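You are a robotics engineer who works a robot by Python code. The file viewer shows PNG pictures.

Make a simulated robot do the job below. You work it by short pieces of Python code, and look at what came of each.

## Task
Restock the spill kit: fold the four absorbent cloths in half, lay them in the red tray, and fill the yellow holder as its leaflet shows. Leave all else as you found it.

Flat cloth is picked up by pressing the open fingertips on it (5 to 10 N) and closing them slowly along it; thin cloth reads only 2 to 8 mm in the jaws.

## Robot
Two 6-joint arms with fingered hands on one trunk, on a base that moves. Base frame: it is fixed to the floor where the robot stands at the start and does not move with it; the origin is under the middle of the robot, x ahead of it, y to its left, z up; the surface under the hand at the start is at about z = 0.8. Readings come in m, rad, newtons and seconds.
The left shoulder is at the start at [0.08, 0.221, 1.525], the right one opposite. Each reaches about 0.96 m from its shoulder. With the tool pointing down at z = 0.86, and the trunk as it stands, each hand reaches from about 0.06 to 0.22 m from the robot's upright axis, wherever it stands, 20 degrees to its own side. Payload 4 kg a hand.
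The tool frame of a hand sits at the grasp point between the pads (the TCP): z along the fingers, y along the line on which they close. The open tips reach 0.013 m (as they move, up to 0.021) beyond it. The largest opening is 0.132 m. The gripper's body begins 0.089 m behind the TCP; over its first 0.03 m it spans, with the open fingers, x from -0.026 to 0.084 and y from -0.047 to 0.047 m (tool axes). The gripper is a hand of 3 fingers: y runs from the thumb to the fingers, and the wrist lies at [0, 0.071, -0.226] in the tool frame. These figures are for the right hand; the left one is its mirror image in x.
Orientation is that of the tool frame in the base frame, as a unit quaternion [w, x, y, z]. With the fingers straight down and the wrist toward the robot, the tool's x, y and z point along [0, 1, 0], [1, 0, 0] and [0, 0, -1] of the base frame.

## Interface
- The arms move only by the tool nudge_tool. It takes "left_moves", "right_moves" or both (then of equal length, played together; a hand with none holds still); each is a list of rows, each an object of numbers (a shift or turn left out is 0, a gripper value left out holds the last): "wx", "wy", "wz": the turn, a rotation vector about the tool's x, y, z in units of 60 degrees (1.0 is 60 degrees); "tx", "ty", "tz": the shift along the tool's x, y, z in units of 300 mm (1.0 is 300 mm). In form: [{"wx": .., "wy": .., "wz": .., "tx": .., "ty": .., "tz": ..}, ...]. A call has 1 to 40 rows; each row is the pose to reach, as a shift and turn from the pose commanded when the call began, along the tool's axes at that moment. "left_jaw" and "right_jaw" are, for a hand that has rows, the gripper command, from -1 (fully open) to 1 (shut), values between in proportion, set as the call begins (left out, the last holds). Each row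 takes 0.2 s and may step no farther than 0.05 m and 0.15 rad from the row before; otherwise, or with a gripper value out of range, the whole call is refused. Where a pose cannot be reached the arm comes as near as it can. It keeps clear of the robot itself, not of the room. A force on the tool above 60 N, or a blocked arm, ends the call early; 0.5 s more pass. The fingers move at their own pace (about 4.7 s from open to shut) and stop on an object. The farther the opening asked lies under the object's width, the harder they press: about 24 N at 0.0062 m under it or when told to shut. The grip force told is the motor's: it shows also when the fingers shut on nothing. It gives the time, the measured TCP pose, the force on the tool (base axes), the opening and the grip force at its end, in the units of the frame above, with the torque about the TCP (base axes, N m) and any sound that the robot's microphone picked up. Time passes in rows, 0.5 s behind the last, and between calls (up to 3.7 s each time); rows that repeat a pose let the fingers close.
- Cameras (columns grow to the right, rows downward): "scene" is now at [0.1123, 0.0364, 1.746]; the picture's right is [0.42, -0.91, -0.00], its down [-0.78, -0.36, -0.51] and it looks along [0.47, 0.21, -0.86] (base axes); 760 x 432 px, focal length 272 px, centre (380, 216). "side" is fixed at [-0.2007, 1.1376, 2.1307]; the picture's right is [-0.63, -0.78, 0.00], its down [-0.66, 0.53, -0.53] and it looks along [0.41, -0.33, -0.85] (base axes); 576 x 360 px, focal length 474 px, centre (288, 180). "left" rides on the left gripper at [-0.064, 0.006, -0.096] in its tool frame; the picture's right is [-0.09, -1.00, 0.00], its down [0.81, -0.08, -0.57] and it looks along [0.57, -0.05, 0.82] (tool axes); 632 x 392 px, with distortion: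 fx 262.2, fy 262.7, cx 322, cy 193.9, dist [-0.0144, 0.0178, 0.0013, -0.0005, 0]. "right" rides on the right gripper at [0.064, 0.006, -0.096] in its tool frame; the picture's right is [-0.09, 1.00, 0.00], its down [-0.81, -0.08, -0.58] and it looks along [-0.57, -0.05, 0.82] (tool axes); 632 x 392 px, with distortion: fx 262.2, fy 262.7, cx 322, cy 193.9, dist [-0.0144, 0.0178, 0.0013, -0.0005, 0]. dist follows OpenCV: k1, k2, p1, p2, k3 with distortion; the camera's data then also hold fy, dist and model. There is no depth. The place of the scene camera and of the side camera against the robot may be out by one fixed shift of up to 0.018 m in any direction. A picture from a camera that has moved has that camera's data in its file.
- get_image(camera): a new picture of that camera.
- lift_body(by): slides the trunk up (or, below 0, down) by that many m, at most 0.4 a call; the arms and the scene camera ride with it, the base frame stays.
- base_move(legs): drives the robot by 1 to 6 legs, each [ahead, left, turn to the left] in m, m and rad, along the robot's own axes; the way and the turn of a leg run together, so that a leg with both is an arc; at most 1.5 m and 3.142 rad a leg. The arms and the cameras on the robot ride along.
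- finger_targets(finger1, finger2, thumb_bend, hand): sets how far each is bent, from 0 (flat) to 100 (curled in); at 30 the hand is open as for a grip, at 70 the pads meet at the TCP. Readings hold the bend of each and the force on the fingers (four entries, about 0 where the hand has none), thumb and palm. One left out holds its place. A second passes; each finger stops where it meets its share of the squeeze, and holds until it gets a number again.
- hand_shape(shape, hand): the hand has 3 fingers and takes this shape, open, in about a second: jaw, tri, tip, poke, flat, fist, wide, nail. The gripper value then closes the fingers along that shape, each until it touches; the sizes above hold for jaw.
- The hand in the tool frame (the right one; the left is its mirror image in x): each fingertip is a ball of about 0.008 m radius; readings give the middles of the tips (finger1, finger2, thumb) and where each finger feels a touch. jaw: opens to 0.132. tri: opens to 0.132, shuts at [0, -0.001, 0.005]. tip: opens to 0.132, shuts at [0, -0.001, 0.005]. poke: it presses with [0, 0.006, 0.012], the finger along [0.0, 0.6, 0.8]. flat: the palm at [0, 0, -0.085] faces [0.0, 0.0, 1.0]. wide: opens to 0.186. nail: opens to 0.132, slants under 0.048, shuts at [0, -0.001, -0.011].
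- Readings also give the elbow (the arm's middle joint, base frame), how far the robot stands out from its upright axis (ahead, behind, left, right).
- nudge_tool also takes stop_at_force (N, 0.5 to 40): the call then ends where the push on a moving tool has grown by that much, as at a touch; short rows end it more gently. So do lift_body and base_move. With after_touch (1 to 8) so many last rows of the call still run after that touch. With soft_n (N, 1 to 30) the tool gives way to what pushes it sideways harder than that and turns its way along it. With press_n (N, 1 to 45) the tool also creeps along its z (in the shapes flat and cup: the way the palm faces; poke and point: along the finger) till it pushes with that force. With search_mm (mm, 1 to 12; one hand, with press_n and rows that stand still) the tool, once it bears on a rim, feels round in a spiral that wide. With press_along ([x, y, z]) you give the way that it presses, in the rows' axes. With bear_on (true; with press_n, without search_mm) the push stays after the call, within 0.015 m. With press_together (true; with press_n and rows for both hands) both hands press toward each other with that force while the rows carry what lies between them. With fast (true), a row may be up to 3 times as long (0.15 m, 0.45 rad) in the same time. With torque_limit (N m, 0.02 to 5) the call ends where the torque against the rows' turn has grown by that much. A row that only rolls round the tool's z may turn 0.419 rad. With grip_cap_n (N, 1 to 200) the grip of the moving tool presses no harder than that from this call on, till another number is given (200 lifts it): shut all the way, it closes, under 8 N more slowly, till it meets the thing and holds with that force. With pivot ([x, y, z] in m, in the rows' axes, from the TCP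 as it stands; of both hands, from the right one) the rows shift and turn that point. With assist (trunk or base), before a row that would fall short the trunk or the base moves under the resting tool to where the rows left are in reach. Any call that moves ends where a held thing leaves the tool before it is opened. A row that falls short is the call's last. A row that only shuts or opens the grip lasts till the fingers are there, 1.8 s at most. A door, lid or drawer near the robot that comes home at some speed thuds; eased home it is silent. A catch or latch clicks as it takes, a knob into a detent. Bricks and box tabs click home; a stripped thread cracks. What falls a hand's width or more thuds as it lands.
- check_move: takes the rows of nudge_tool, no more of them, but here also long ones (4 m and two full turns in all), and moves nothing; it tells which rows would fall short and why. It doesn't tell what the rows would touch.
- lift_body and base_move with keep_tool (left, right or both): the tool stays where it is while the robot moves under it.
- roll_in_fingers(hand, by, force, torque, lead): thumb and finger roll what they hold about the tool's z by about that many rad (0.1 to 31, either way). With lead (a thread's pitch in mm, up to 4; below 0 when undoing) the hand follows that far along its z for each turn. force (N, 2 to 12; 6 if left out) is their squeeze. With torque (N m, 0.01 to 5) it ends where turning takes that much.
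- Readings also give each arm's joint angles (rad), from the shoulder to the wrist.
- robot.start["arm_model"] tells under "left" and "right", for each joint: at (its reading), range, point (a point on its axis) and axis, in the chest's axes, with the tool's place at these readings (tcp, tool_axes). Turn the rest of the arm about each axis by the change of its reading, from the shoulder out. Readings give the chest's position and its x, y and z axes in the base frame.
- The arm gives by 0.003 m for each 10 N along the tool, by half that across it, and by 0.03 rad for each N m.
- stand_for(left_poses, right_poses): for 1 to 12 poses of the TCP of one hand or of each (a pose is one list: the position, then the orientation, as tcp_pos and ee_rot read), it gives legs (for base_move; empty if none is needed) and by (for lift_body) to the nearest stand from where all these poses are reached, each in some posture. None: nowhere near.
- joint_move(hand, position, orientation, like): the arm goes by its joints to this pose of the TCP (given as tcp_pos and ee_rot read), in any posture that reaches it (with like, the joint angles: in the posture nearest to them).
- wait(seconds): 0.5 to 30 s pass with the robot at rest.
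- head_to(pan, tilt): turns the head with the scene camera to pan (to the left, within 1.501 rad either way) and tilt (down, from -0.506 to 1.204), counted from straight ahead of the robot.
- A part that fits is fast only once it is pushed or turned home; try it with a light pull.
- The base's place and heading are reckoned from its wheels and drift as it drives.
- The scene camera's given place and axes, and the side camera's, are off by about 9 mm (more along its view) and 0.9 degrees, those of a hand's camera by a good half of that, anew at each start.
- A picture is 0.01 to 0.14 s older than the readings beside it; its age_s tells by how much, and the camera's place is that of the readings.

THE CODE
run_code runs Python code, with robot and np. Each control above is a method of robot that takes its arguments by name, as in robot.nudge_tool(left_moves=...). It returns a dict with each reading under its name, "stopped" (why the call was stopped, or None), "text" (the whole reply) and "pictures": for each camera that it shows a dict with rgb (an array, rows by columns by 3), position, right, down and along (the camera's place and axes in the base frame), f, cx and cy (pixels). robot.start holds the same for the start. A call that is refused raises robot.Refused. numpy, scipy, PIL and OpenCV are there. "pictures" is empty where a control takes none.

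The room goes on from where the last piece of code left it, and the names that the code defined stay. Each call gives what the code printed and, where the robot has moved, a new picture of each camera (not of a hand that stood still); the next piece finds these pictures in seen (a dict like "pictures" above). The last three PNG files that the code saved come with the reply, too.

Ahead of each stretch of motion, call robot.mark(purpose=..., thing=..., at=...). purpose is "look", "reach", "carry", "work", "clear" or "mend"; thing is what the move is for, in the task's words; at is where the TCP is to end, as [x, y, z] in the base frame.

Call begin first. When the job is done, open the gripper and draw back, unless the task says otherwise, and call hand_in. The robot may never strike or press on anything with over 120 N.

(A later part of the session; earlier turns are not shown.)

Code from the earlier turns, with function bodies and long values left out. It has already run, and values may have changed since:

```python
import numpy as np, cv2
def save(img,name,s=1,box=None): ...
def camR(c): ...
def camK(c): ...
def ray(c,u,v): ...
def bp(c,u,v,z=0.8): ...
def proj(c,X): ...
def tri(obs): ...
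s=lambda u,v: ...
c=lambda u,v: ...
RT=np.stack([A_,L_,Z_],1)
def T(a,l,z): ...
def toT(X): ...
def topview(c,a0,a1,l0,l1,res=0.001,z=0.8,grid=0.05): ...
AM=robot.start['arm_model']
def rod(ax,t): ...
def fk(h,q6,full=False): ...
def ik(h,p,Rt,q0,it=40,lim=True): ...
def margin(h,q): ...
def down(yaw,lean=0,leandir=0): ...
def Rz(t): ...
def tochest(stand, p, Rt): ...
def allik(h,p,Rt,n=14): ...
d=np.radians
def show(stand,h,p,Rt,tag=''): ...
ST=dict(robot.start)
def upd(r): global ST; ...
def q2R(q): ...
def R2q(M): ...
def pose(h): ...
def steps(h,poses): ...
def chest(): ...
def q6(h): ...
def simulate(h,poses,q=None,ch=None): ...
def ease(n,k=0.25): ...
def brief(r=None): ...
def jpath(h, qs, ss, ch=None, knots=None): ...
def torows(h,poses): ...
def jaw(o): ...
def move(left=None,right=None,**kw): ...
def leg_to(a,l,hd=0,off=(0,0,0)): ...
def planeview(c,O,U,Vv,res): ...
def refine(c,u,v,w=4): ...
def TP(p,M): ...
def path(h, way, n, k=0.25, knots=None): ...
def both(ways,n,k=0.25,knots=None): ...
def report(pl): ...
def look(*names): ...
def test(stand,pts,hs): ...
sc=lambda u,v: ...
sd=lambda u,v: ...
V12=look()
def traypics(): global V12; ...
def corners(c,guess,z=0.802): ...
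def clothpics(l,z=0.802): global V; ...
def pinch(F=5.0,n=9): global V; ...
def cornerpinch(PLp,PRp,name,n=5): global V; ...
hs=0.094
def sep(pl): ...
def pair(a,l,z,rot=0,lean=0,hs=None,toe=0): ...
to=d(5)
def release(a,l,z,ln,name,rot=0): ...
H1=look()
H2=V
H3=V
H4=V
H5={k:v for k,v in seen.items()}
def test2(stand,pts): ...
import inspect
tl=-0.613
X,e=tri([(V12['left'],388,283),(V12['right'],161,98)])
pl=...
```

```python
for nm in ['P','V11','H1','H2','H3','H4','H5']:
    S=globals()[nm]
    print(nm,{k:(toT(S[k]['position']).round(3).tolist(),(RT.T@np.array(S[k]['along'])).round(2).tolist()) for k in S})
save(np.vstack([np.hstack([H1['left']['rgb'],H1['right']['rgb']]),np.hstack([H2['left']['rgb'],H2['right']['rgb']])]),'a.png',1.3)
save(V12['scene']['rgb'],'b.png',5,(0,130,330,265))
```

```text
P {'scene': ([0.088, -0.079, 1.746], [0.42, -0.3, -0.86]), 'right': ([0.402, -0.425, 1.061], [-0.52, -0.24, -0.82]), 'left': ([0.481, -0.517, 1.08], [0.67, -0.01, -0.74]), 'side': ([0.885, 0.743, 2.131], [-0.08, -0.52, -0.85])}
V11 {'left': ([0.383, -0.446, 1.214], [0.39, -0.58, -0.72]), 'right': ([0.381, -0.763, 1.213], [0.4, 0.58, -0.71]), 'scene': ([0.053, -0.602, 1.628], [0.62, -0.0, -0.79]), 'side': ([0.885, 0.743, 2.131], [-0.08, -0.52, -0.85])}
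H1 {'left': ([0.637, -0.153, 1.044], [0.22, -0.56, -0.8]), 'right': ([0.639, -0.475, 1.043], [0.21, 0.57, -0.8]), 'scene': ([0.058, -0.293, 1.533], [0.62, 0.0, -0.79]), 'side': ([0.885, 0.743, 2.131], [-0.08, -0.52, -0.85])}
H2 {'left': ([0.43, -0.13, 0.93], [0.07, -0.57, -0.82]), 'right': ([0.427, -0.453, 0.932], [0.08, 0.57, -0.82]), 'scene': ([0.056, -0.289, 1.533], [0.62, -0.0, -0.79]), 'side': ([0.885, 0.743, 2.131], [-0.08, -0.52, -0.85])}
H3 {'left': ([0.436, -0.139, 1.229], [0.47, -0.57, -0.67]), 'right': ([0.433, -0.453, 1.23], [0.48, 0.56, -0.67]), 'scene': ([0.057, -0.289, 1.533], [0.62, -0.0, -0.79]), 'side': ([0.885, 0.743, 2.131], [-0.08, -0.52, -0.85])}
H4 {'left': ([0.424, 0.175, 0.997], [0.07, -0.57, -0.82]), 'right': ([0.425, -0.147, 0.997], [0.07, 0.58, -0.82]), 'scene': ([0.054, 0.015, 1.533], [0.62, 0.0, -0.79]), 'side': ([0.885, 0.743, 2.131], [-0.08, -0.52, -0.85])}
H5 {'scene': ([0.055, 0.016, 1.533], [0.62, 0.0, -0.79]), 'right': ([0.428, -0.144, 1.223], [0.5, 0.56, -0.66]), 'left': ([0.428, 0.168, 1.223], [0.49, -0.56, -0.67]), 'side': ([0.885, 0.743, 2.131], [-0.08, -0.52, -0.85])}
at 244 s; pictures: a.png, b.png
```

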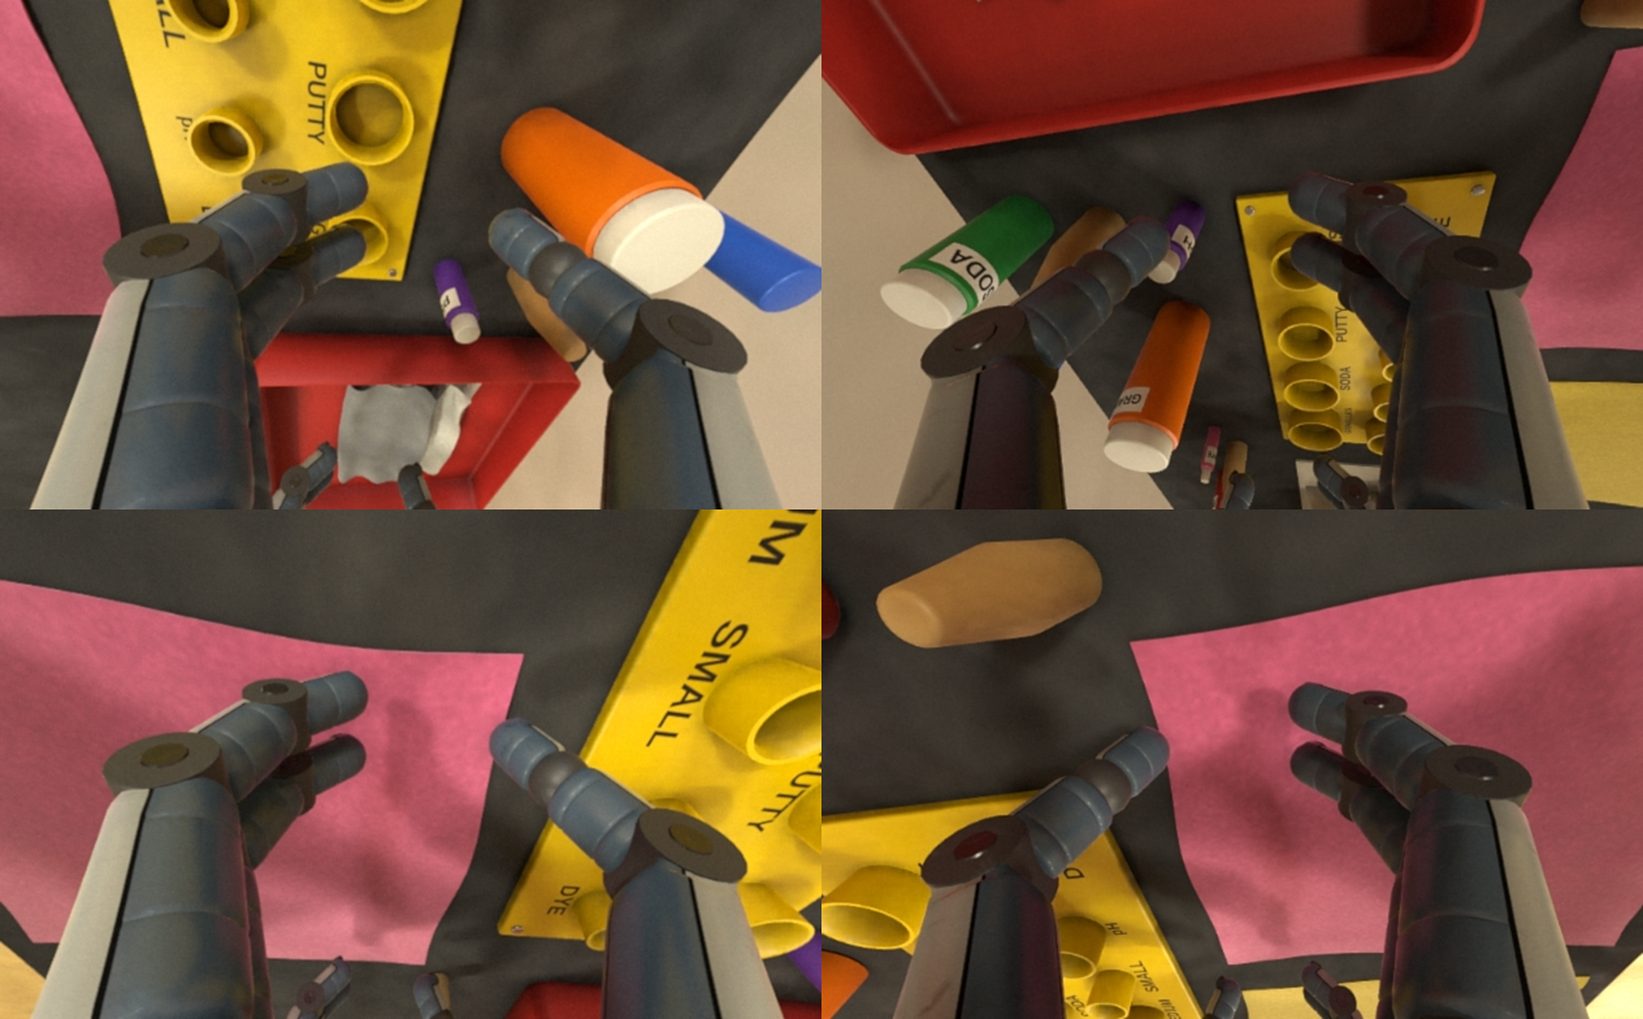

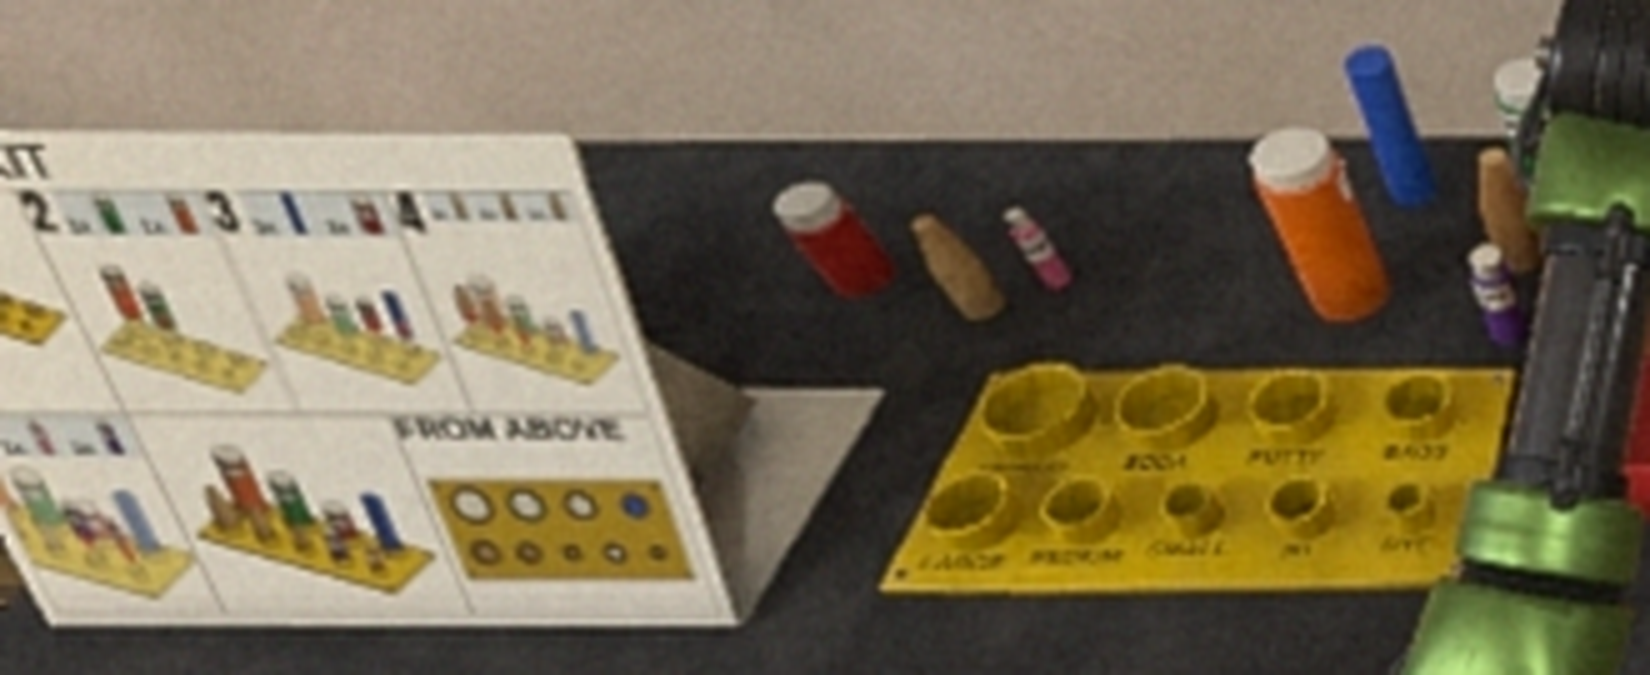

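```python
print(ST['text'])
for h in ['left','right']:
    cp,cR=chest();p,Rt,pts,axs=fk(h,q6(h),True)
    print(h,AM[h]['lo'],AM[h]['hi'])
    for x,ax in zip(pts,axs): print('  ',toT(cR@x+cp),(RT.T@cR@ax).round(2))
save(np.vstack([np.hstack([H3['left']['rgb'],H3['right']['rgb']]),np.hstack([H5['left']['rgb'],H5['right']['rgb']])]),'a.png',1.3)
save(np.hstack([H4['left']['rgb'],H4['right']['rgb']]),'b.png',1.3)
save(H5['scene']['rgb'],'c.png',2)
```

```text
t: 243.5
left_tcp_pos: [0.7668, 0.318, 0.9495]
left_ee_rot: [-0.068, 0.973, -0.217, 0.021]
left_ft_force: [0.7, 1.9, 2.5]
left_ft_torque: [-0.43, 0.19, -0.03]
left_opening: 0.0412
left_gripper_force: 0.0
left_shape: jaw
left_bend: [57.0, 57.0, 57.0]
left_finger forces: [0.1, 0.0, 0.1, 0.1, 0.1, 0.0]
left_fingertips: [[-0.012, 0.029, 0.0046], [0.0116, 0.0291, 0.0064], [-0.0004, -0.0293, 0.0045]]
left_joint angles: [-0.192, 0.618, 0.0, 1.508, -0.199, -1.304, -2.899]
left_elbow: [0.517, -0.013, 1.017]
right_tcp_pos: [0.9365, 0.2217, 0.9501]
right_ee_rot: [-0.07, 0.951, -0.3, 0.013]
right_ft_force: [0.7, -0.9, -0.5]
right_ft_torque: [0.18, 0.12, 0.05]
right_opening: 0.0412
right_gripper_force: 0.0
right_shape: jaw
right_bend: [57.0, 57.0, 57.0]
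right_finger forces: [0.0, 0.0, 0.0, 0.1, 0.0, 0.0]
right_fingertips: [[0.0122, 0.0294, 0.0055], [-0.0117, 0.0293, 0.0055], [0.0005, -0.0302, 0.0039]]
right_joint angles: [-0.269, 0.646, 0.0, 1.461, -0.267, -1.304, -2.81]
right_elbow: [0.803, -0.171, 1.024]
left joints allow a turn about the tool's z of: [0.0, -1.571]
right joints allow a turn about the tool's z of: [1.571, -0.175]
trunk travel left (down, up): [-0.553, 0.287]
robot x, y, heading: [0.5069, -0.3793, 1.053]
stands out: [0.8, 0.29, 0.3, 0.31]
chest position: [0.5106, -0.376, 1.3003]
chest axes: [[0.4934, 0.8698, -0.0035], [-0.8698, 0.4934, -0.0001], [0.0016, 0.0031, 1.0]]
head pan, tilt: [0.002, 0.901]
left [-1.8675 -1.1519  0.0349 -2.8623 -2.0071 -3.002 ] [1.8675 2.1642 2.5656 2.8623 2.0071 3.002 ]
   [ 0.0026 -0.4101  1.4042] [-0. -0.  1.]
   [ 0.0026 -0.4101  1.3006] [-0.18 -0.98 -0.  ]
   [ 0.2466 -0.4554  1.0169] [-0.18 -0.98 -0.  ]
   [ 0.3577 -0.4761  1.0424] [-0.84  0.16 -0.53]
   [ 0.552  -0.5125  1.165 ] [-0.08 -0.98 -0.17]
   [ 0.6041 -0.5086  1.1184] [-0.75 -0.06  0.66]
right [-1.8675 -1.1519  0.0349 -2.8623 -2.0071 -3.002 ] [1.8675 2.1642 2.5656 2.8623 2.0071 3.002 ]
   [ 0.0059 -0.8518  1.4039] [ 0.  0. -1.]
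   [ 0.006  -0.8517  1.3003] [ 0.27 -0.96 -0.  ]
   [ 0.2523 -0.7816  1.0238] [ 0.27 -0.96 -0.  ]
   [ 0.3615 -0.7506  1.0471] [0.83 0.23 0.51]
   [ 0.5538 -0.6962  1.166 ] [ 0.13 -0.96  0.23]
   [ 0.606  -0.6998  1.1194] [ 0.74 -0.05 -0.67]
at 244 s; pictures: a.png, b.png, c.png
```

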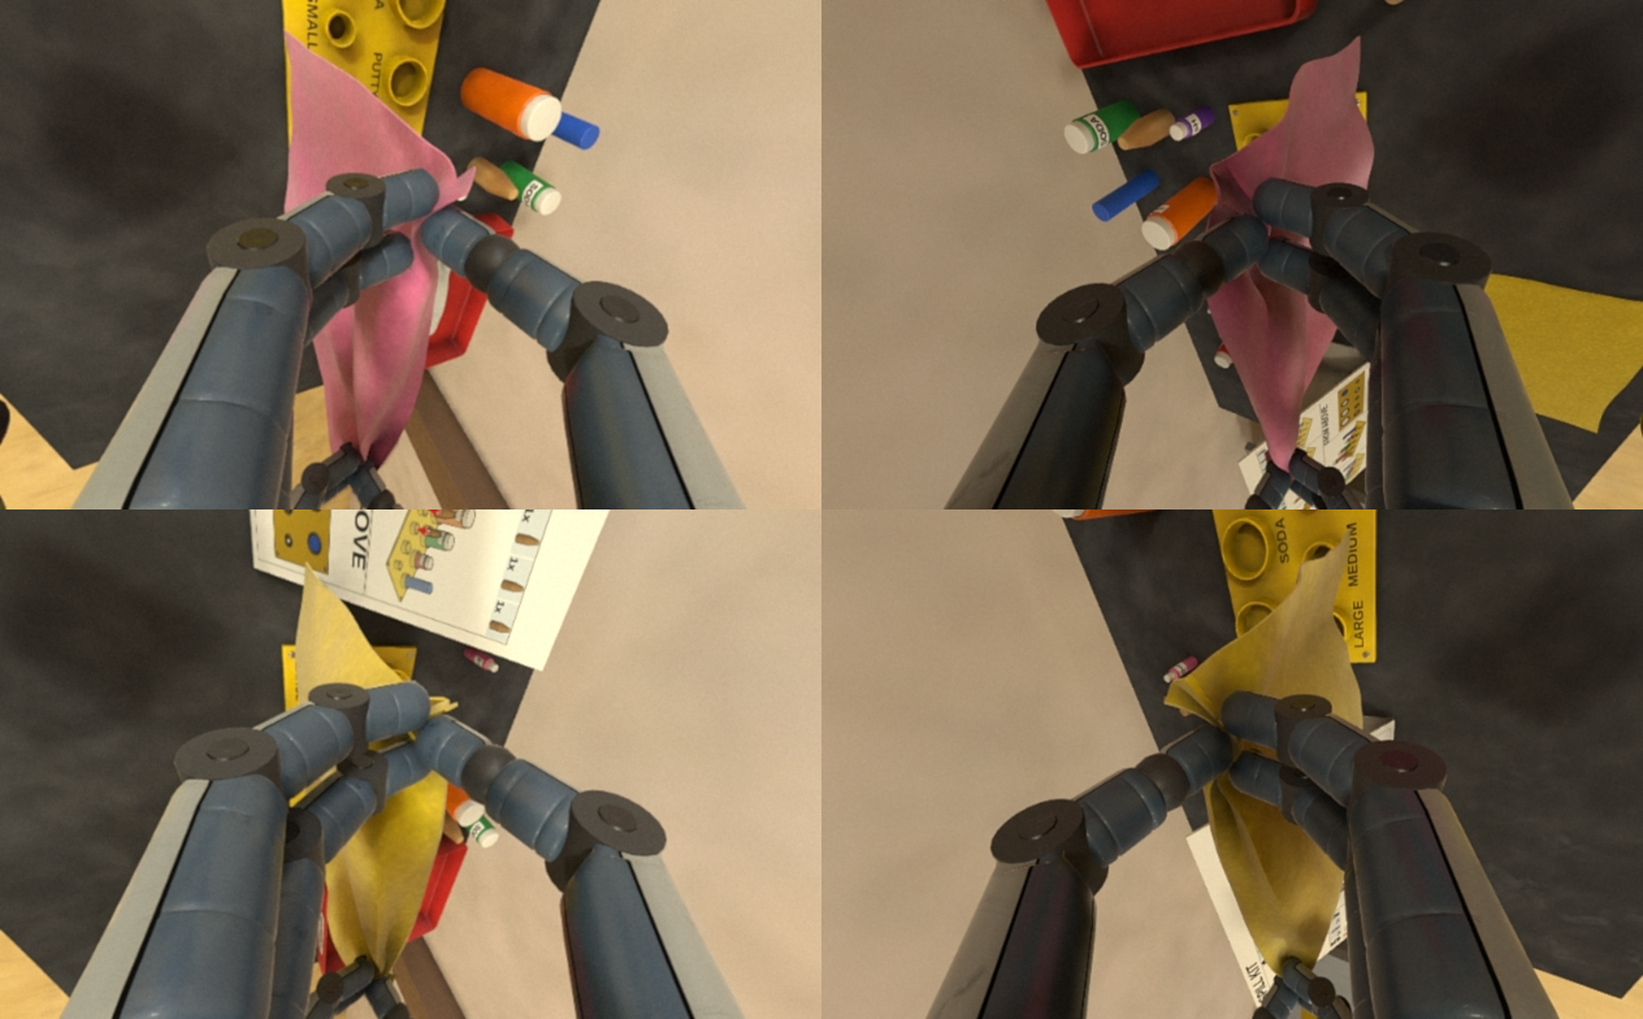

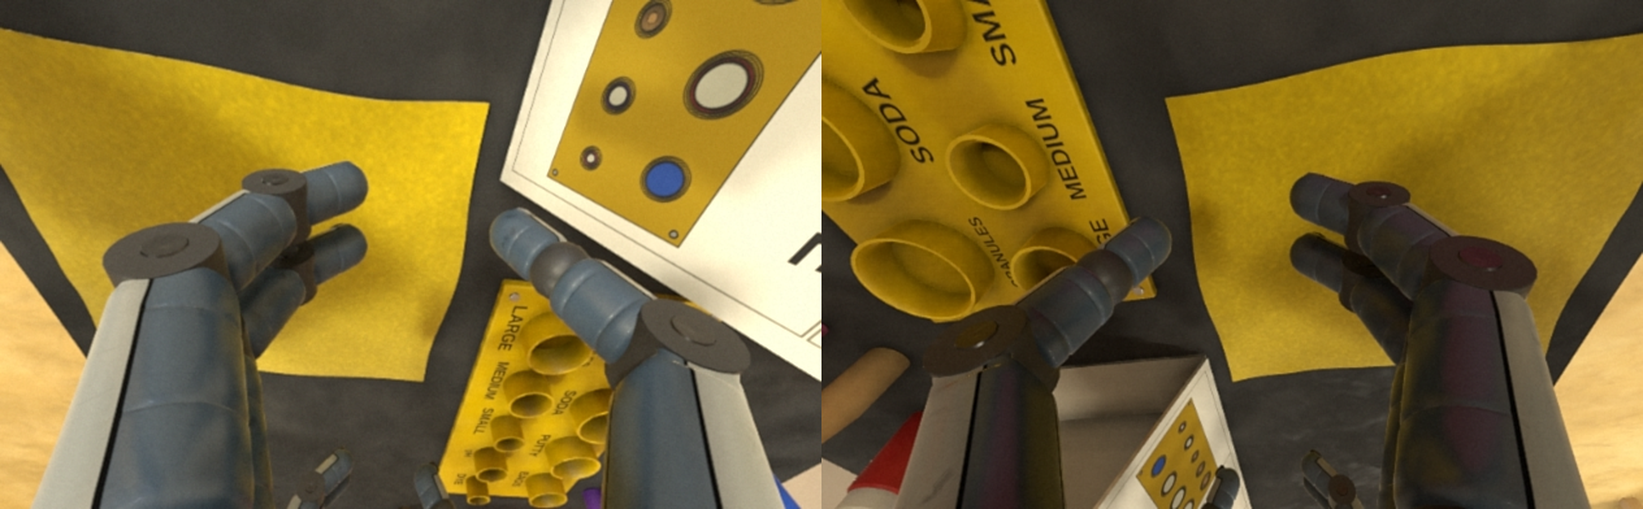

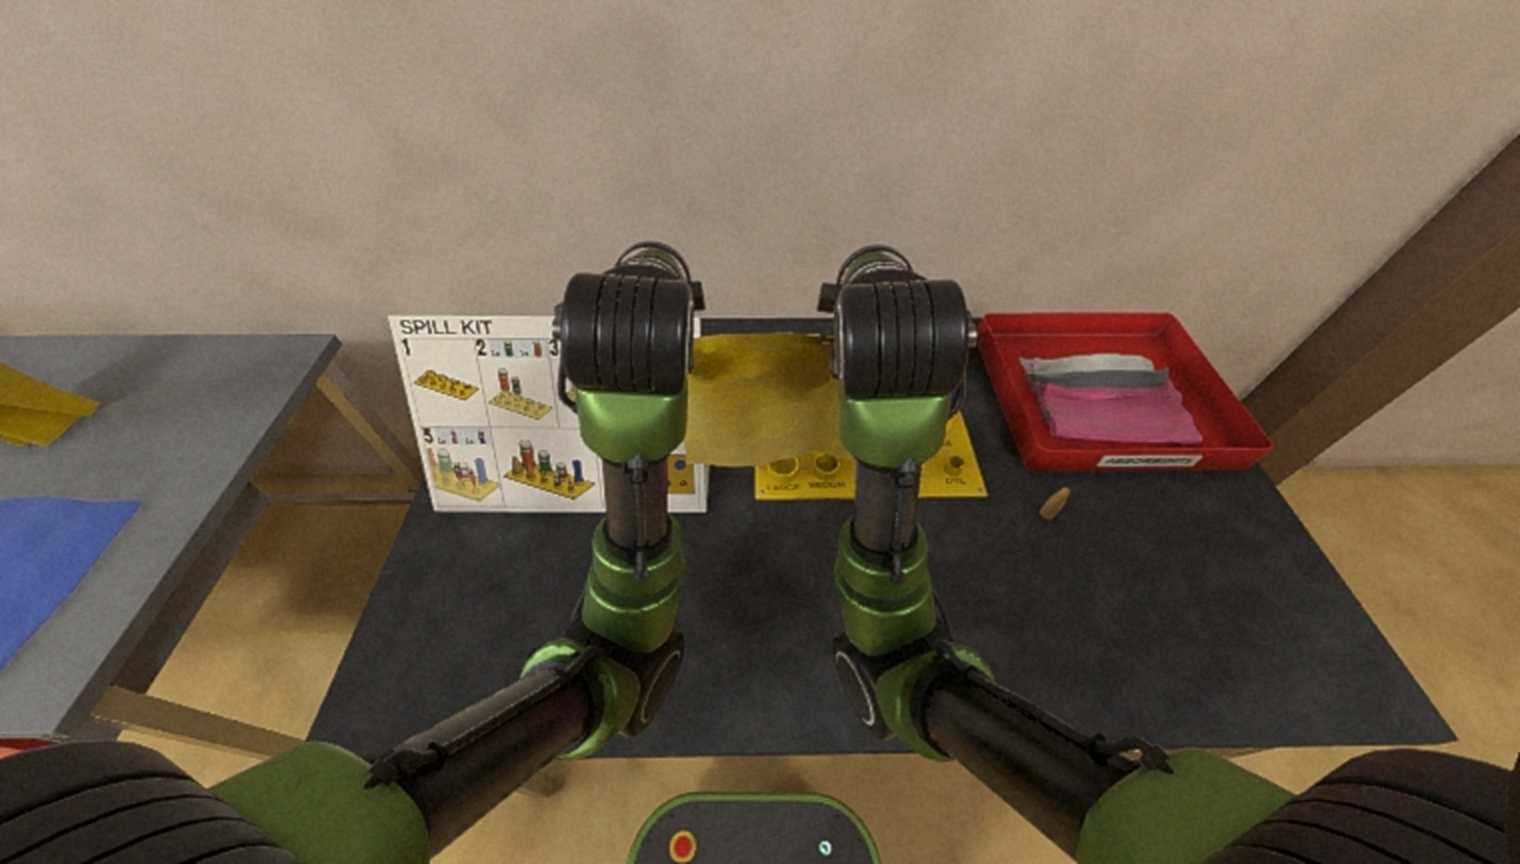

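```python
c=H5['side']
for z in (0.25,0.8,0.9,1.0,1.1,1.2):
    print(z,[proj(c,T(a_,-0.01,z))[0].round(0) for a_ in (-0.2,-0.13,-0.07,0.05)])
save(np.hstack([H5['side']['rgb'],V12['side']['rgb']]),'a.png',1.4)
save(H5['side']['rgb'],'b.png',4,(376,0,576,300))
OBJ={'orange':(0.78,-0.22,0.905),'green':(0.89,-0.35,0.885),'blue':(0.89,-0.24,0.895),'red':(0.80,0.15,0.855),'large':(0.82,-0.34,0.85),'medium':(0.77,0.05,0.845),'small':(0.483,-0.445,0.84),'pH':(0.74,-0.34,0.845),'dye':(0.80,0.005,0.84)}
SOC={'orange':(0.655,-0.04),'green':(0.655,-0.125),'red':(0.655,-0.21),'blue':(0.655,-0.30),'large':(0.565,-0.025),'medium':(0.565,-0.095),'small':(0.565,-0.165),'pH':(0.565,-0.24),'dye':(0.565,-0.31)}
def qsol(stand,h,p,M,q0=None):
    s_=1 if h=='left' else 1
    if q0 is None: q0=np.array([0,0.6,1.3,0,-1.2,-2.2])
    q,e=ik(h,*tochest(stand,p,M),q0,it=80);return q,e
for stand in [(0.13,-0.33,0,1.30)]:
  for h,yaws in (('left',(-150,-120,-90)),('right',(150,120,90))):
    for yw in yaws:
        print(stand,h,yw)
        for k in OBJ:
            q,e=qsol(stand,h,OBJ[k],down(d(yw)));q2,e2=qsol(stand,h,SOC[k]+(OBJ[k][2]+0.006,),down(d(yw)))
            print('   %-7s'%k,q.round(2),'%.3f'%e,' | ',q2.round(2),'%.3f'%e2)
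```

```text
0.25 [array([506., 230.]), array([491., 232.]), array([478., 234.]), array([452., 238.])]
0.8 [array([570., 159.]), array([550., 162.]), array([534., 164.]), array([500., 168.])]
0.9 [array([586., 141.]), array([565., 144.]), array([548., 146.]), array([512., 151.])]
1.0 [array([603., 122.]), array([582., 125.]), array([563., 127.]), array([525., 132.])]
1.1 [array([623., 100.]), array([600., 103.]), array([580., 105.]), array([540., 110.])]
1.2 [array([645.,  75.]), array([621.,  78.]), array([600.,  80.]), array([558.,  85.])]
(0.13, -0.33, 0, 1.3) left -150
   orange  [-0.28  0.5   1.59 -0.48 -1.57 -2.47] 0.000  |  [ 0.09  0.18  2.12 -0.28 -1.64 -2.82] 0.000
   green   [-0.42  0.98  0.65 -0.58 -1.24 -2.12] 0.000  |  [-0.13  0.15  2.08 -0.4  -1.64 -2.64] 0.000
   blue    [-0.26  0.82  1.   -0.49 -1.32 -2.35] 0.000  |  [-0.53  0.3   1.9  -0.61 -1.77 -2.34] 0.000
   red     [ 0.4   0.58  1.31 -0.09 -1.2  -3.  ] 0.005  |  [-0.34  0.16  1.97 -0.51 -1.63 -2.44] 0.000
   large   [-0.45  0.69  1.11 -0.57 -1.39 -2.18] 0.000  |  [ 0.16 -0.13  2.28 -0.23 -1.49 -2.84] 0.000
   medium  [ 0.24  0.41  1.56 -0.19 -1.3  -2.87] 0.000  |  [-0.07 -0.14  2.28 -0.37 -1.54 -2.65] 0.000
   small   [-1.05  0.19  1.87 -0.76 -1.94 -1.89] 0.000  |  [-0.3  -0.11  2.23 -0.49 -1.6  -2.47] 0.000
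   pH      [-0.52  0.47  1.46 -0.59 -1.54 -2.2 ] 0.000  |  [-0.52 -0.03  2.16 -0.59 -1.71 -2.32] 0.000
   dye     [ 0.15  0.46  1.47 -0.25 -1.27 -2.77] 0.000  |  [-0.68  0.07  2.04 -0.65 -1.77 -2.18] 0.000
(0.13, -0.33, 0, 1.3) left -120
   orange  [-0.31  0.58  1.45 -0.7  -1.8  -2.03] 0.000  |  [ 0.02  0.23  2.04 -0.6  -1.81 -2.4 ] 0.000
   green   [-0.44  1.27  0.07 -0.7  -1.34 -1.49] 0.021  |  [-0.19  0.22  1.99 -0.68 -1.86 -2.23] 0.000
   blue    [-0.29  0.95  0.74 -0.67 -1.52 -1.83] 0.000  |  [-0.55  0.38  1.78 -0.8  -2.01 -1.96] 0.009
   red     [ 0.34  0.62  1.24 -0.44 -1.32 -2.45] 0.000  |  [-0.38  0.24  1.86 -0.73 -1.89 -2.03] 0.000
   large   [-0.47  0.82  0.87 -0.7  -1.63 -1.69] 0.000  |  [ 0.07 -0.07  2.22 -0.57 -1.7  -2.37] 0.000
   medium  [ 0.18  0.46  1.48 -0.51 -1.46 -2.35] 0.000  |  [-0.15 -0.07  2.2  -0.66 -1.79 -2.21] 0.000
   small   [-1.04  0.28  1.75 -0.8  -2.01 -1.5 ] 0.091  |  [-0.35 -0.03  2.15 -0.73 -1.88 -2.06] 0.000
   pH      [-0.53  0.57  1.29 -0.72 -1.8  -1.76] 0.000  |  [-0.54  0.06  2.06 -0.78 -2.   -1.94] 0.000
   dye     [ 0.1   0.52  1.36 -0.55 -1.46 -2.25] 0.000  |  [-0.69  0.16  1.93 -0.8  -2.01 -1.81] 0.020
(0.13, -0.33, 0, 1.3) left -90
   orange  [-0.31  0.69  1.27 -0.77 -2.01 -1.6 ] 0.021  |  [-0.    0.31  1.92 -0.82 -2.01 -2.03] 0.022
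   green   [-0.43  1.24  0.17 -0.6  -1.69 -1.12] 0.055  |  [-0.2   0.31  1.86 -0.84 -2.01 -1.86] 0.049
   blue    [-0.29  1.14  0.38 -0.66 -1.71 -1.31] 0.012  |  [-0.55  0.48  1.65 -0.86 -2.01 -1.57] 0.121
   red     [ 0.31  0.72  1.06 -0.66 -1.54 -1.94] 0.000  |  [-0.37  0.33  1.74 -0.82 -2.01 -1.65] 0.064
   large   [-0.46  1.04  0.43 -0.63 -1.78 -1.15] 0.000  |  [ 0.04  0.02  2.12 -0.77 -1.98 -1.99] 0.000
   medium  [ 0.16  0.55  1.33 -0.7  -1.71 -1.89] 0.000  |  [-0.16  0.03  2.1  -0.82 -2.01 -1.85] 0.030
   small   [-1.02  0.37  1.7  -0.68 -2.01 -1.04] 0.217  |  [-0.35  0.07  2.04 -0.84 -2.01 -1.71] 0.071
   pH      [-0.52  0.69  1.1  -0.68 -2.01 -1.3 ] 0.022  |  [-0.53  0.16  1.96 -0.85 -2.01 -1.58] 0.117
   dye     [ 0.07  0.62  1.19 -0.7  -1.71 -1.79] 0.000  |  [-0.68  0.26  1.83 -0.82 -2.01 -1.42] 0.141
(0.13, -0.33, 0, 1.3) right 150
   orange  [-0.62  0.77  1.11 -0.62 -1.56 -2.09] 0.000  |  [-0.96  0.93  0.83 -0.7  -1.66 -1.76] 0.000
   green   [-0.36  0.9   0.81 -0.55 -1.28 -2.21] 0.000  |  [-0.88  0.68  1.24 -0.7  -1.74 -1.93] 0.000
   blue    [-0.51  1.24  0.16 -0.66 -1.1  -1.9 ] 0.016  |  [-0.64  0.38  1.79 -0.65 -1.79 -2.25] 0.000
   red     [-0.95  1.23  0.18 -0.63 -1.25 -1.54] 0.198  |  [-0.78  0.48  1.49 -0.67 -1.72 -2.03] 0.000
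   large   [-0.42  0.66  1.16 -0.56 -1.39 -2.22] 0.000  |  [-1.09  0.77  0.97 -0.71 -1.73 -1.65] 0.000
   medium  [-0.91  1.08  0.43 -0.61 -1.4  -1.67] 0.119  |  [-1.03  0.57  1.31 -0.72 -1.8  -1.79] 0.000
   small   [-0.59 -0.27  2.36 -0.62 -1.71 -2.24] 0.000  |  [-0.96  0.41  1.57 -0.72 -1.83 -1.9 ] 0.000
   pH      [-0.48  0.45  1.5  -0.57 -1.54 -2.24] 0.000  |  [-0.87  0.26  1.8  -0.71 -1.84 -2.03] 0.000
   dye     [-0.84  1.18  0.19 -0.68 -1.21 -1.59] 0.103  |  [-0.76  0.13  1.96 -0.68 -1.8  -2.12] 0.000
(0.13, -0.33, 0, 1.3) right 120
   orange  [-0.63  0.91  0.85 -0.71 -1.79 -1.61] 0.000  |  [-0.95  1.24  0.21 -0.63 -1.74 -1.16] 0.001
   green   [-0.39  1.2   0.21 -0.71 -1.36 -1.57] 0.000  |  [-0.87  0.8   1.03 -0.72 -1.99 -1.47] 0.000
   blue    [-0.52  1.29  0.08 -0.68 -1.4  -1.45] 0.049  |  [-0.65  0.46  1.65 -0.8  -2.01 -1.86] 0.018
   red     [-0.94  1.23  0.2  -0.57 -1.52 -1.08] 0.218  |  [-0.78  0.58  1.32 -0.75 -1.99 -1.61] 0.000
   large   [-0.44  0.78  0.94 -0.7  -1.63 -1.73] 0.000  |  [-1.07  0.94  0.66 -0.62 -1.94 -1.15] 0.000
   medium  [-0.9   1.09  0.43 -0.56 -1.75 -1.21] 0.151  |  [-1.02  0.68  1.12 -0.7  -2.01 -1.34] 0.022
   small   [-0.61 -0.17  2.27 -0.79 -2.01 -1.87] 0.007  |  [-0.95  0.5   1.41 -0.75 -2.01 -1.48] 0.038
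   pH      [-0.5   0.54  1.34 -0.72 -1.8  -1.79] 0.000  |  [-0.86  0.35  1.67 -0.79 -2.01 -1.63] 0.045
   dye     [-0.84  1.08  0.43 -0.58 -1.71 -1.27] 0.139  |  [-0.76  0.22  1.84 -0.8  -2.01 -1.74] 0.031
(0.13, -0.33, 0, 1.3) right 90
   orange  [-0.61  1.13  0.41 -0.59 -1.93 -1.06] 0.000  |  [-0.92  1.33  0.03 -0.42 -1.87 -0.68] 0.034
   green   [-0.38  1.23  0.17 -0.63 -1.67 -1.16] 0.041  |  [-0.84  0.93  0.79 -0.55 -2.01 -0.95] 0.073
   blue    [-0.51  1.26  0.18 -0.57 -1.74 -1.06] 0.080  |  [-0.64  0.56  1.51 -0.82 -2.01 -1.44] 0.130
   red     [-0.92  1.14  0.43 -0.32 -2.01 -0.67] 0.254  |  [-0.75  0.69  1.16 -0.65 -2.01 -1.13] 0.093
   large   [-0.43  0.96  0.59 -0.65 -1.83 -1.22] 0.000  |  [-1.03  1.12  0.31 -0.37 -2.01 -0.59] 0.008
   medium  [-0.88  1.1   0.44 -0.37 -2.01 -0.73] 0.173  |  [-0.99  0.78  0.96 -0.49 -2.01 -0.81] 0.108
   small   [-0.6  -0.06  2.19 -0.87 -2.01 -1.54] 0.137  |  [-0.93  0.6   1.3  -0.6  -2.01 -0.99] 0.144
   pH      [-0.49  0.65  1.15 -0.7  -2.01 -1.35] 0.022  |  [-0.85  0.45  1.57 -0.72 -2.01 -1.19] 0.162
   dye     [-0.82  1.09  0.43 -0.4  -2.   -0.78] 0.166  |  [-0.75  0.32  1.74 -0.79 -2.01 -1.34] 0.152
at 244 s; pictures: a.png, b.png
```

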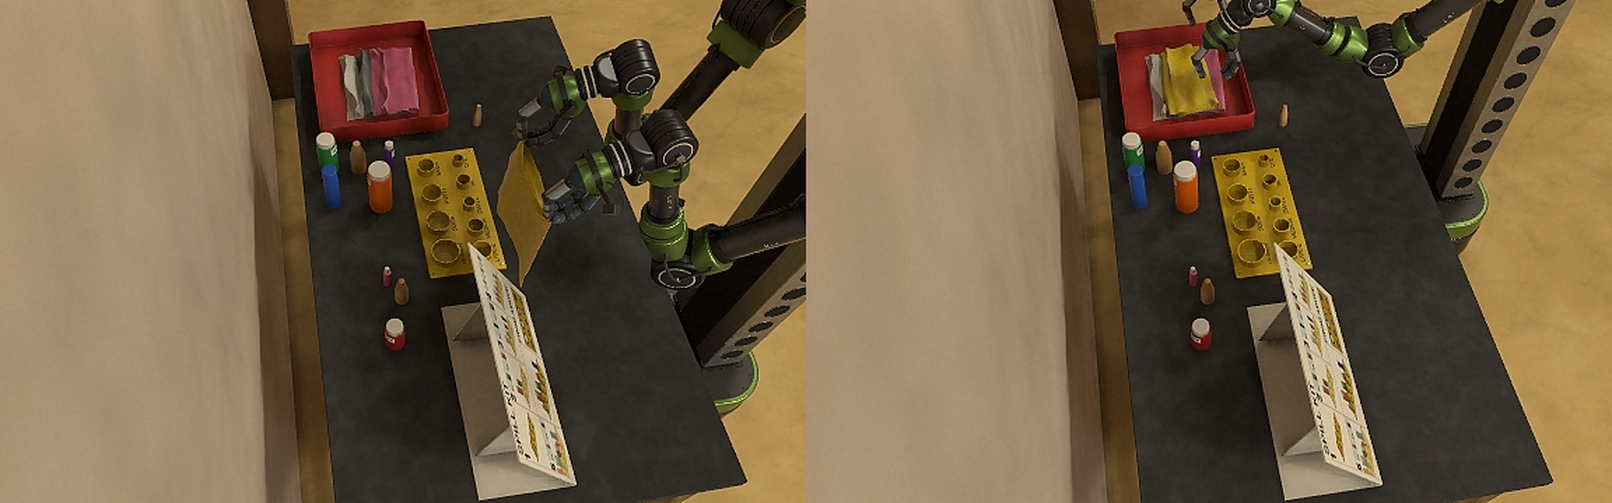

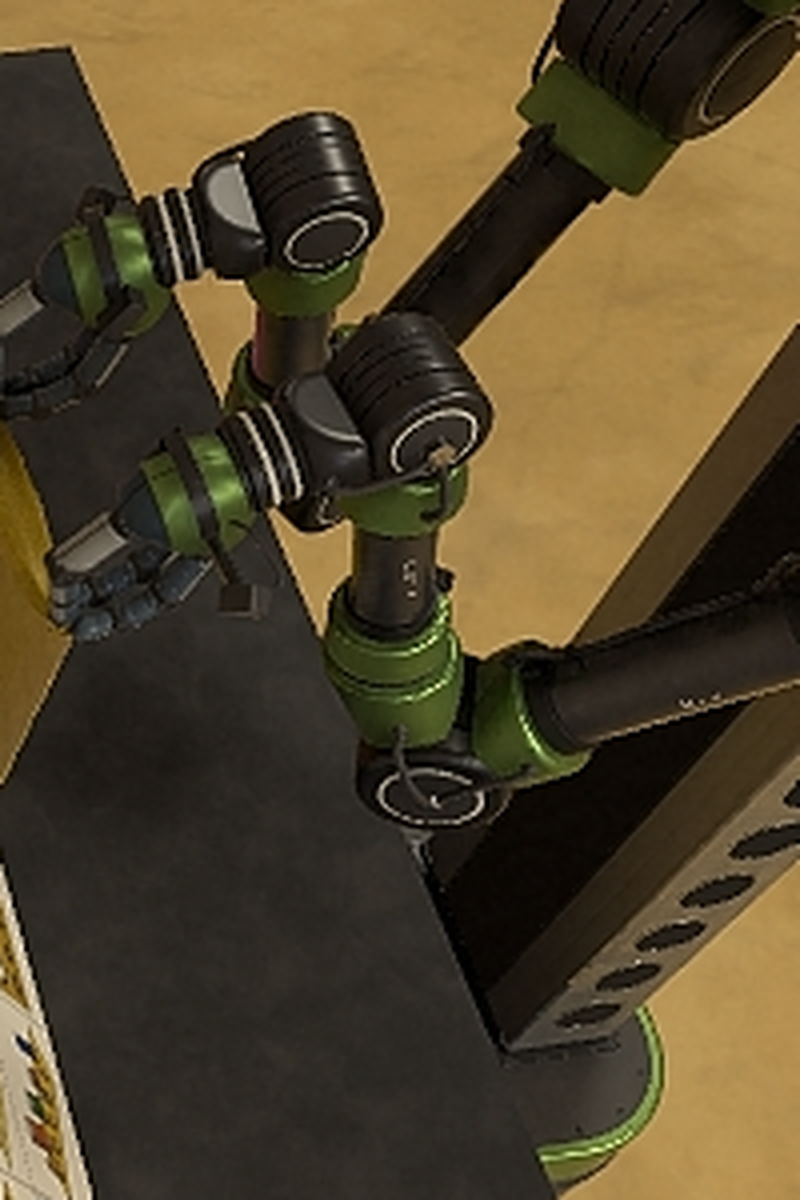

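```python
c=V12['left'];print({k:v for k,v in c.items() if k!='rgb'})
p0,R0=pose('left')
print('cam in tool',R0.T@(np.array(c['position'])-p0),(R0.T@camR(c)).round(4))
im=cv2.resize(c['rgb'],None,fx=3,fy=3,interpolation=cv2.INTER_CUBIC)
for t in ST['left_fingertips']:
    X=p0+R0@np.array(t);uv=proj(c,X)[0];r_=0.008/np.linalg.norm(X-c['position'])*262
    print(t,uv,r_)
    cv2.circle(im,(int((uv[0]+.5)*3),int((uv[1]+.5)*3)),int(r_*3),(255,255,255),1)
save(im,'a.png',1,(200,200,1800,1176))
def toolplane(c,h,u,v,x):
    p0,R0=pose(h);o=R0.T@(np.array(c['position'])-p0);dd=R0.T@ray(c,u,v);return o+dd*(x-o[0])/dd[0]
for nm,u,v,x in [('thumb dist',425,205,-0.008),('thumb mid',533,255,-0.013),('f1 dist',210,138,-0.021),('f1 mid',123,190,-0.024)]:
    print(nm,toolplane(c,'left',u,v,x))
```

```text
{'position': array([0.7   , 0.3277, 1.0422]), 'right': array([0.3329, 0.9325, 0.14  ]), 'down': array([ 0.729 , -0.3488,  0.589 ]), 'along': array([ 0.598 , -0.094 , -0.7959]), 'f': 262.2, 'cx': 322.0, 'cy': 193.9, 'fy': 262.7, 'dist': array([-0.0144,  0.0178,  0.0013, -0.0005,  0.    ]), 'model': 'radial', 'age_s': 0.108}
cam in tool [-0.0635  0.0062 -0.0953] [[-0.0941  0.8148  0.5721]
 [-0.9956 -0.0768 -0.0541]
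 [-0.0001 -0.5747  0.8184]]
[-0.012, 0.029, 0.0046] [256.4379 152.9809] 18.28030115148383
[0.0116, 0.0291, 0.0064] [259.39   196.0666] 16.31605125852435
[-0.0004, -0.0293, 0.0045] [386.3737 186.9693] 17.000783971951854
thumb dist [-0.008  -0.0376 -0.0178]
thumb mid [-0.013  -0.0583 -0.0448]
f1 dist [-0.021   0.0439 -0.004 ]
f1 mid [-0.024   0.0503 -0.0434]
at 244 s; pictures: a.png
```

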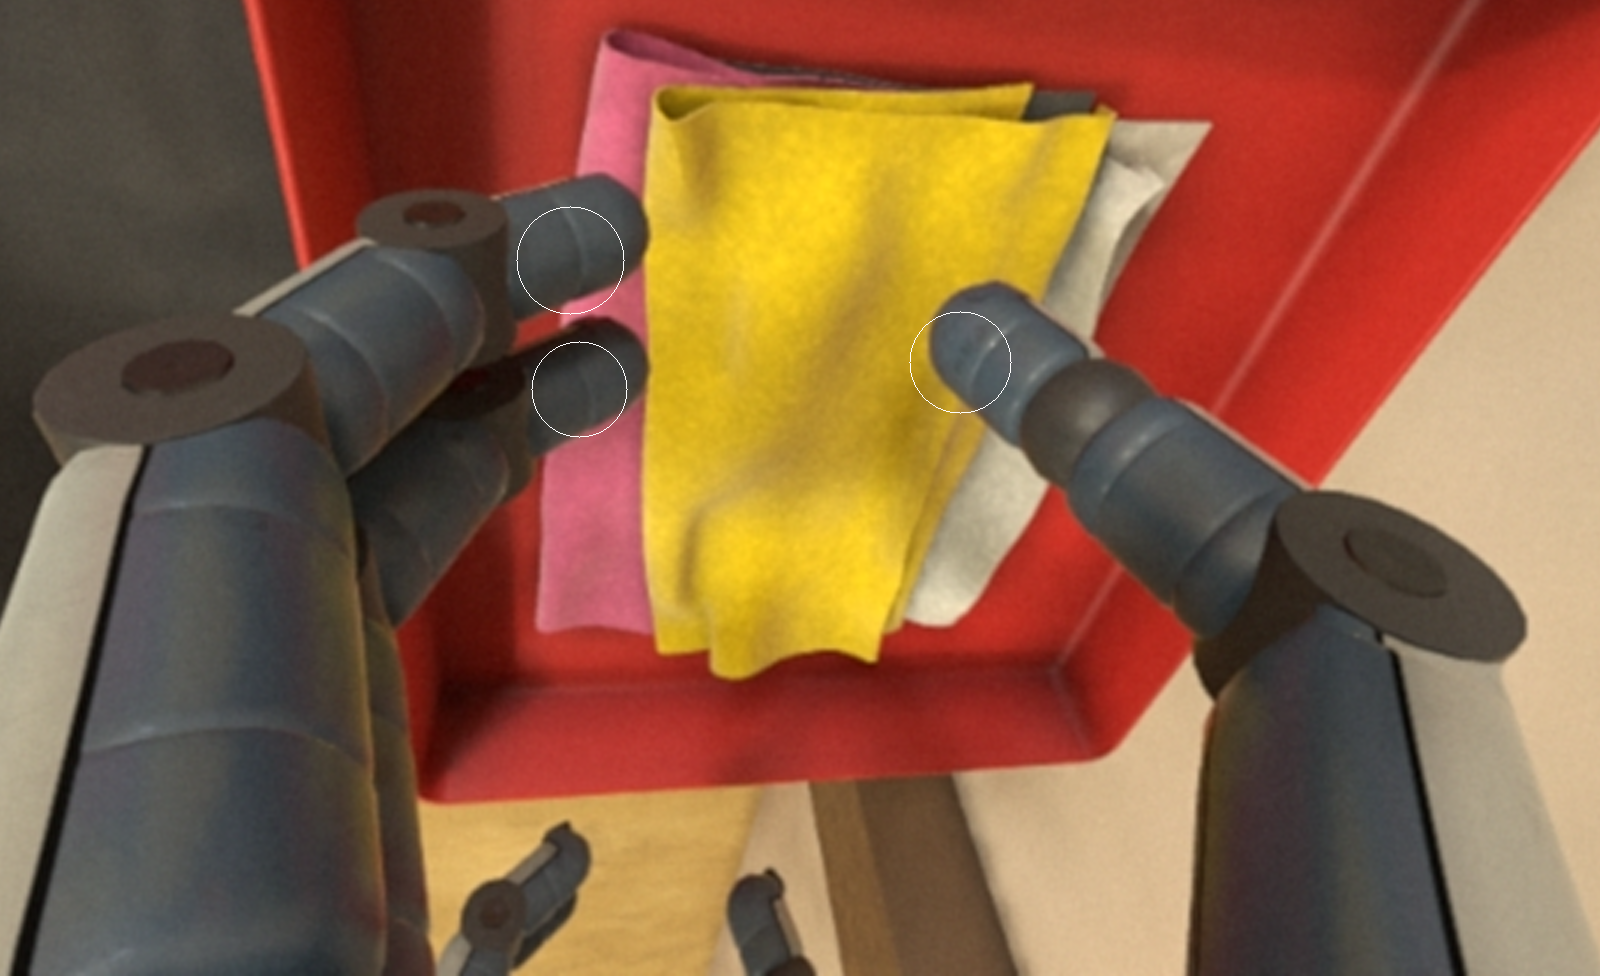

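```python
def segdist(p,a,b):
    t=np.clip((p-a)@(b-a)/((b-a)@(b-a)),0,1);return np.linalg.norm(p-a-t*(b-a))
LEAF=np.array([[0.49+0.16*s,l_,0.8+0.255*s] for s in np.linspace(0,1,14) for l_ in np.arange(0.085,0.3,0.015)])
def armpts(stand,h,q):
    a,l,hd,cz=stand;p,Rt,pts,_=fk(h,q,True);return pts+[0.0054,0.0013,0]+np.array([a,l,cz])
def leafclear(stand,h,q):
    P_=armpts(stand,h,q);return min(min(segdist(x,P_[3],P_[4]),segdist(x,P_[4],P_[5])) for x in LEAF)
for stand in [(0.19,-0.37,0,1.40),(0.17,-0.37,0,1.38)]:
    print(stand)
    for k in OBJ:
        s1=[];s2=[]
        for yw in (-200,-180,-165,-150,-135,-120,-105,-90):
            q,e=qsol(stand,'left',OBJ[k],down(d(yw)));s1.append('%5.2f'%(margin('left',q).min() if e<1e-3 else -1)+('(%.2f)'%leafclear(stand,'left',q) if k in('red','medium','dye') else ''))
            q,e=qsol(stand,'left',SOC[k]+(OBJ[k][2]+0.04,),down(d(yw)));s2.append('%5.2f'%(margin('left',q).min() if e<1e-3 else -1))
        print('  %-7s'%k,' '.join(s1),' | ',' '.join(s2))
stand=(0.19,-0.37,0,1.40)
for p,yw,ln in (((0.62,-0.64,1.0),170,0),((0.55,-0.64,1.0),170,10),((0.6,-0.66,0.98),160,10)):
    q,e=qsol(stand,'right',p,down(d(yw),d(ln)));print(p,q.round(2),e,armpts(stand,'right',q)[2:5].round(2))
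```

```text
(0.19, -0.37, 0, 1.4)
  orange  -1.00  0.02  0.31  0.57  0.48  0.34  0.20  0.05  |  -1.00 -1.00 -1.00  0.12  0.37  0.38  0.24  0.10
  green   -1.00  0.27  0.59  0.79  0.67  0.56  0.28 -1.00  |  -1.00 -1.00  0.08  0.35  0.45  0.31  0.16  0.01
  blue    -1.00  0.04  0.36  0.65  0.66  0.54  0.41  0.31  |  -1.00  0.25  0.47  0.34  0.20  0.06 -1.00 -1.00
  red     -1.00(0.06) -1.00(0.03) -1.00(0.02) -1.00(0.02)  0.22(0.04)  0.54(0.05)  0.79(0.06)  0.66(0.07)  |  -1.00  0.05  0.34  0.52  0.41  0.25  0.10 -1.00
  large   -1.00  0.29  0.60  0.73  0.59  0.45  0.32  0.21  |  -1.00 -1.00 -1.00  0.02  0.33  0.35  0.39  0.26
  medium  -1.00(0.04) -1.00(0.05) -1.00(0.07)  0.05(0.09)  0.37(0.10)  0.66(0.12)  0.64(0.13)  0.50(0.13)  |  -1.00 -1.00 -1.00  0.30  0.32  0.35  0.30  0.13
  small    0.58  0.53  0.36  0.20  0.04 -1.00 -1.00 -1.00  |  -1.00 -1.00  0.28  0.32  0.35  0.32  0.15 -1.00
  pH      -1.00  0.34  0.63  0.62  0.47  0.32  0.18  0.04  |  -1.00  0.25  0.33  0.36  0.32  0.16 -1.00 -1.00
  dye     -1.00(0.08) -1.00(0.10) -1.00(0.12)  0.17(0.13)  0.49(0.15)  0.76(0.16)  0.62(0.17)  0.48(0.17)  |   0.06  0.40  0.43  0.38  0.21  0.05 -1.00 -1.00
(0.17, -0.37, 0, 1.38)
  orange  -1.00  0.01  0.29  0.55  0.46  0.33  0.19  0.04  |  -1.00 -1.00 -1.00  0.12  0.36  0.33  0.20  0.06
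  green   -1.00  0.26  0.57  0.80  0.69  0.49 -1.00 -1.00  |  -1.00 -1.00  0.07  0.33  0.40  0.27  0.13 -1.00
  blue    -1.00  0.04  0.35  0.64  0.66  0.54  0.43  0.34  |  -1.00  0.22  0.43  0.32  0.18  0.04 -1.00 -1.00
  red     -1.00(0.05) -1.00(0.03) -1.00(0.02) -1.00(0.02)  0.23(0.03)  0.55(0.05)  0.77(0.06)  0.64(0.07)  |  -1.00  0.03  0.31  0.50  0.37  0.22  0.07 -1.00
  large   -1.00  0.27  0.57  0.72  0.58  0.45  0.33  0.22  |  -1.00 -1.00 -1.00  0.04  0.33  0.35  0.36  0.20
  medium  -1.00(0.04) -1.00(0.05) -1.00(0.07)  0.06(0.09)  0.37(0.10)  0.66(0.12)  0.61(0.13)  0.47(0.13)  |  -1.00 -1.00 -1.00  0.28  0.31  0.35  0.24  0.08
  small    0.53  0.51  0.35  0.19  0.03 -1.00 -1.00 -1.00  |  -1.00 -1.00  0.25  0.31  0.34  0.28  0.12 -1.00
  pH      -1.00  0.31  0.60  0.60  0.46  0.31  0.17  0.04  |  -1.00  0.20  0.33  0.36  0.29  0.13 -1.00 -1.00
  dye     -1.00(0.08) -1.00(0.10) -1.00(0.12)  0.18(0.13)  0.49(0.15)  0.73(0.16)  0.60(0.17)  0.46(0.17)  |   0.01  0.39  0.42  0.35  0.19  0.03 -1.00 -1.00
(0.62, -0.64, 1.0) [ 0.13 -0.09  2.4  -0.03 -1.61 -3.  ] 0.03414710676654317 [[ 0.28 -0.59  1.02]
 [ 0.38 -0.61  1.07]
 [ 0.55 -0.63  1.23]]
(0.55, -0.64, 1.0) [ 0.21 -0.44  2.57  0.04 -1.32 -3.  ] 0.05589629004836445 [[ 0.15 -0.56  1.04]
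 [ 0.26 -0.59  1.07]
 [ 0.45 -0.63  1.19]]
(0.6, -0.66, 0.98) [ 0.2  -0.3   2.47 -0.08 -1.3  -2.98] 1.4258335318885392e-05 [[ 0.2  -0.58  1.03]
 [ 0.31 -0.6   1.06]
 [ 0.5  -0.64  1.19]]
at 244 s; pictures: none, as the robot has not moved
```

```python
SH=(0.19,-0.38,0,1.40)
Lp=((0.63,-0.11,1.0),down(d(-148),d(10)));Rp=((0.67,-0.61,1.0),down(d(162),d(5)))
for h,(p,M) in (('left',Lp),('right',Rp)):
    q,e=qsol(SH,h,p,M);print(h,q.round(2),round(e,4),margin(h,q).round(2),armpts(SH,h,q)[2:5].round(2).tolist())
print(leg_to(-0.075,-0.45),leg_to(0.19,-0.38))
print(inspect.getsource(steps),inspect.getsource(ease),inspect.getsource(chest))
```

```text
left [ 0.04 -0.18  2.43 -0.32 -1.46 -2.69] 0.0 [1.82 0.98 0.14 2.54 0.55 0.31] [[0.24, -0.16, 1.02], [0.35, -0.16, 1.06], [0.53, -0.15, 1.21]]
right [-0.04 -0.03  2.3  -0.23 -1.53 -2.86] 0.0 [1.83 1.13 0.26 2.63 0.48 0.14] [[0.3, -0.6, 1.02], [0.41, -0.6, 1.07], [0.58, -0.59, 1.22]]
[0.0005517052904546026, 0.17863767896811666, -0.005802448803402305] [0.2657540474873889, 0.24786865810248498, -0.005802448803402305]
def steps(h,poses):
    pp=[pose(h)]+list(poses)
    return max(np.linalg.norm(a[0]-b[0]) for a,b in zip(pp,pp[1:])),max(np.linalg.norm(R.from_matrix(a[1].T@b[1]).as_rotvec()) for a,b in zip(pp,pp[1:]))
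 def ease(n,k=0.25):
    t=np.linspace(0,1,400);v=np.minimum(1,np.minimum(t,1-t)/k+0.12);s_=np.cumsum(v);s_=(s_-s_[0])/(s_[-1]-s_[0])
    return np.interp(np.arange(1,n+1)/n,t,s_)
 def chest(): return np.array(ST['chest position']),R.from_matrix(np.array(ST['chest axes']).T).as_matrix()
at 244 s; pictures: none, as the robot has not moved
```

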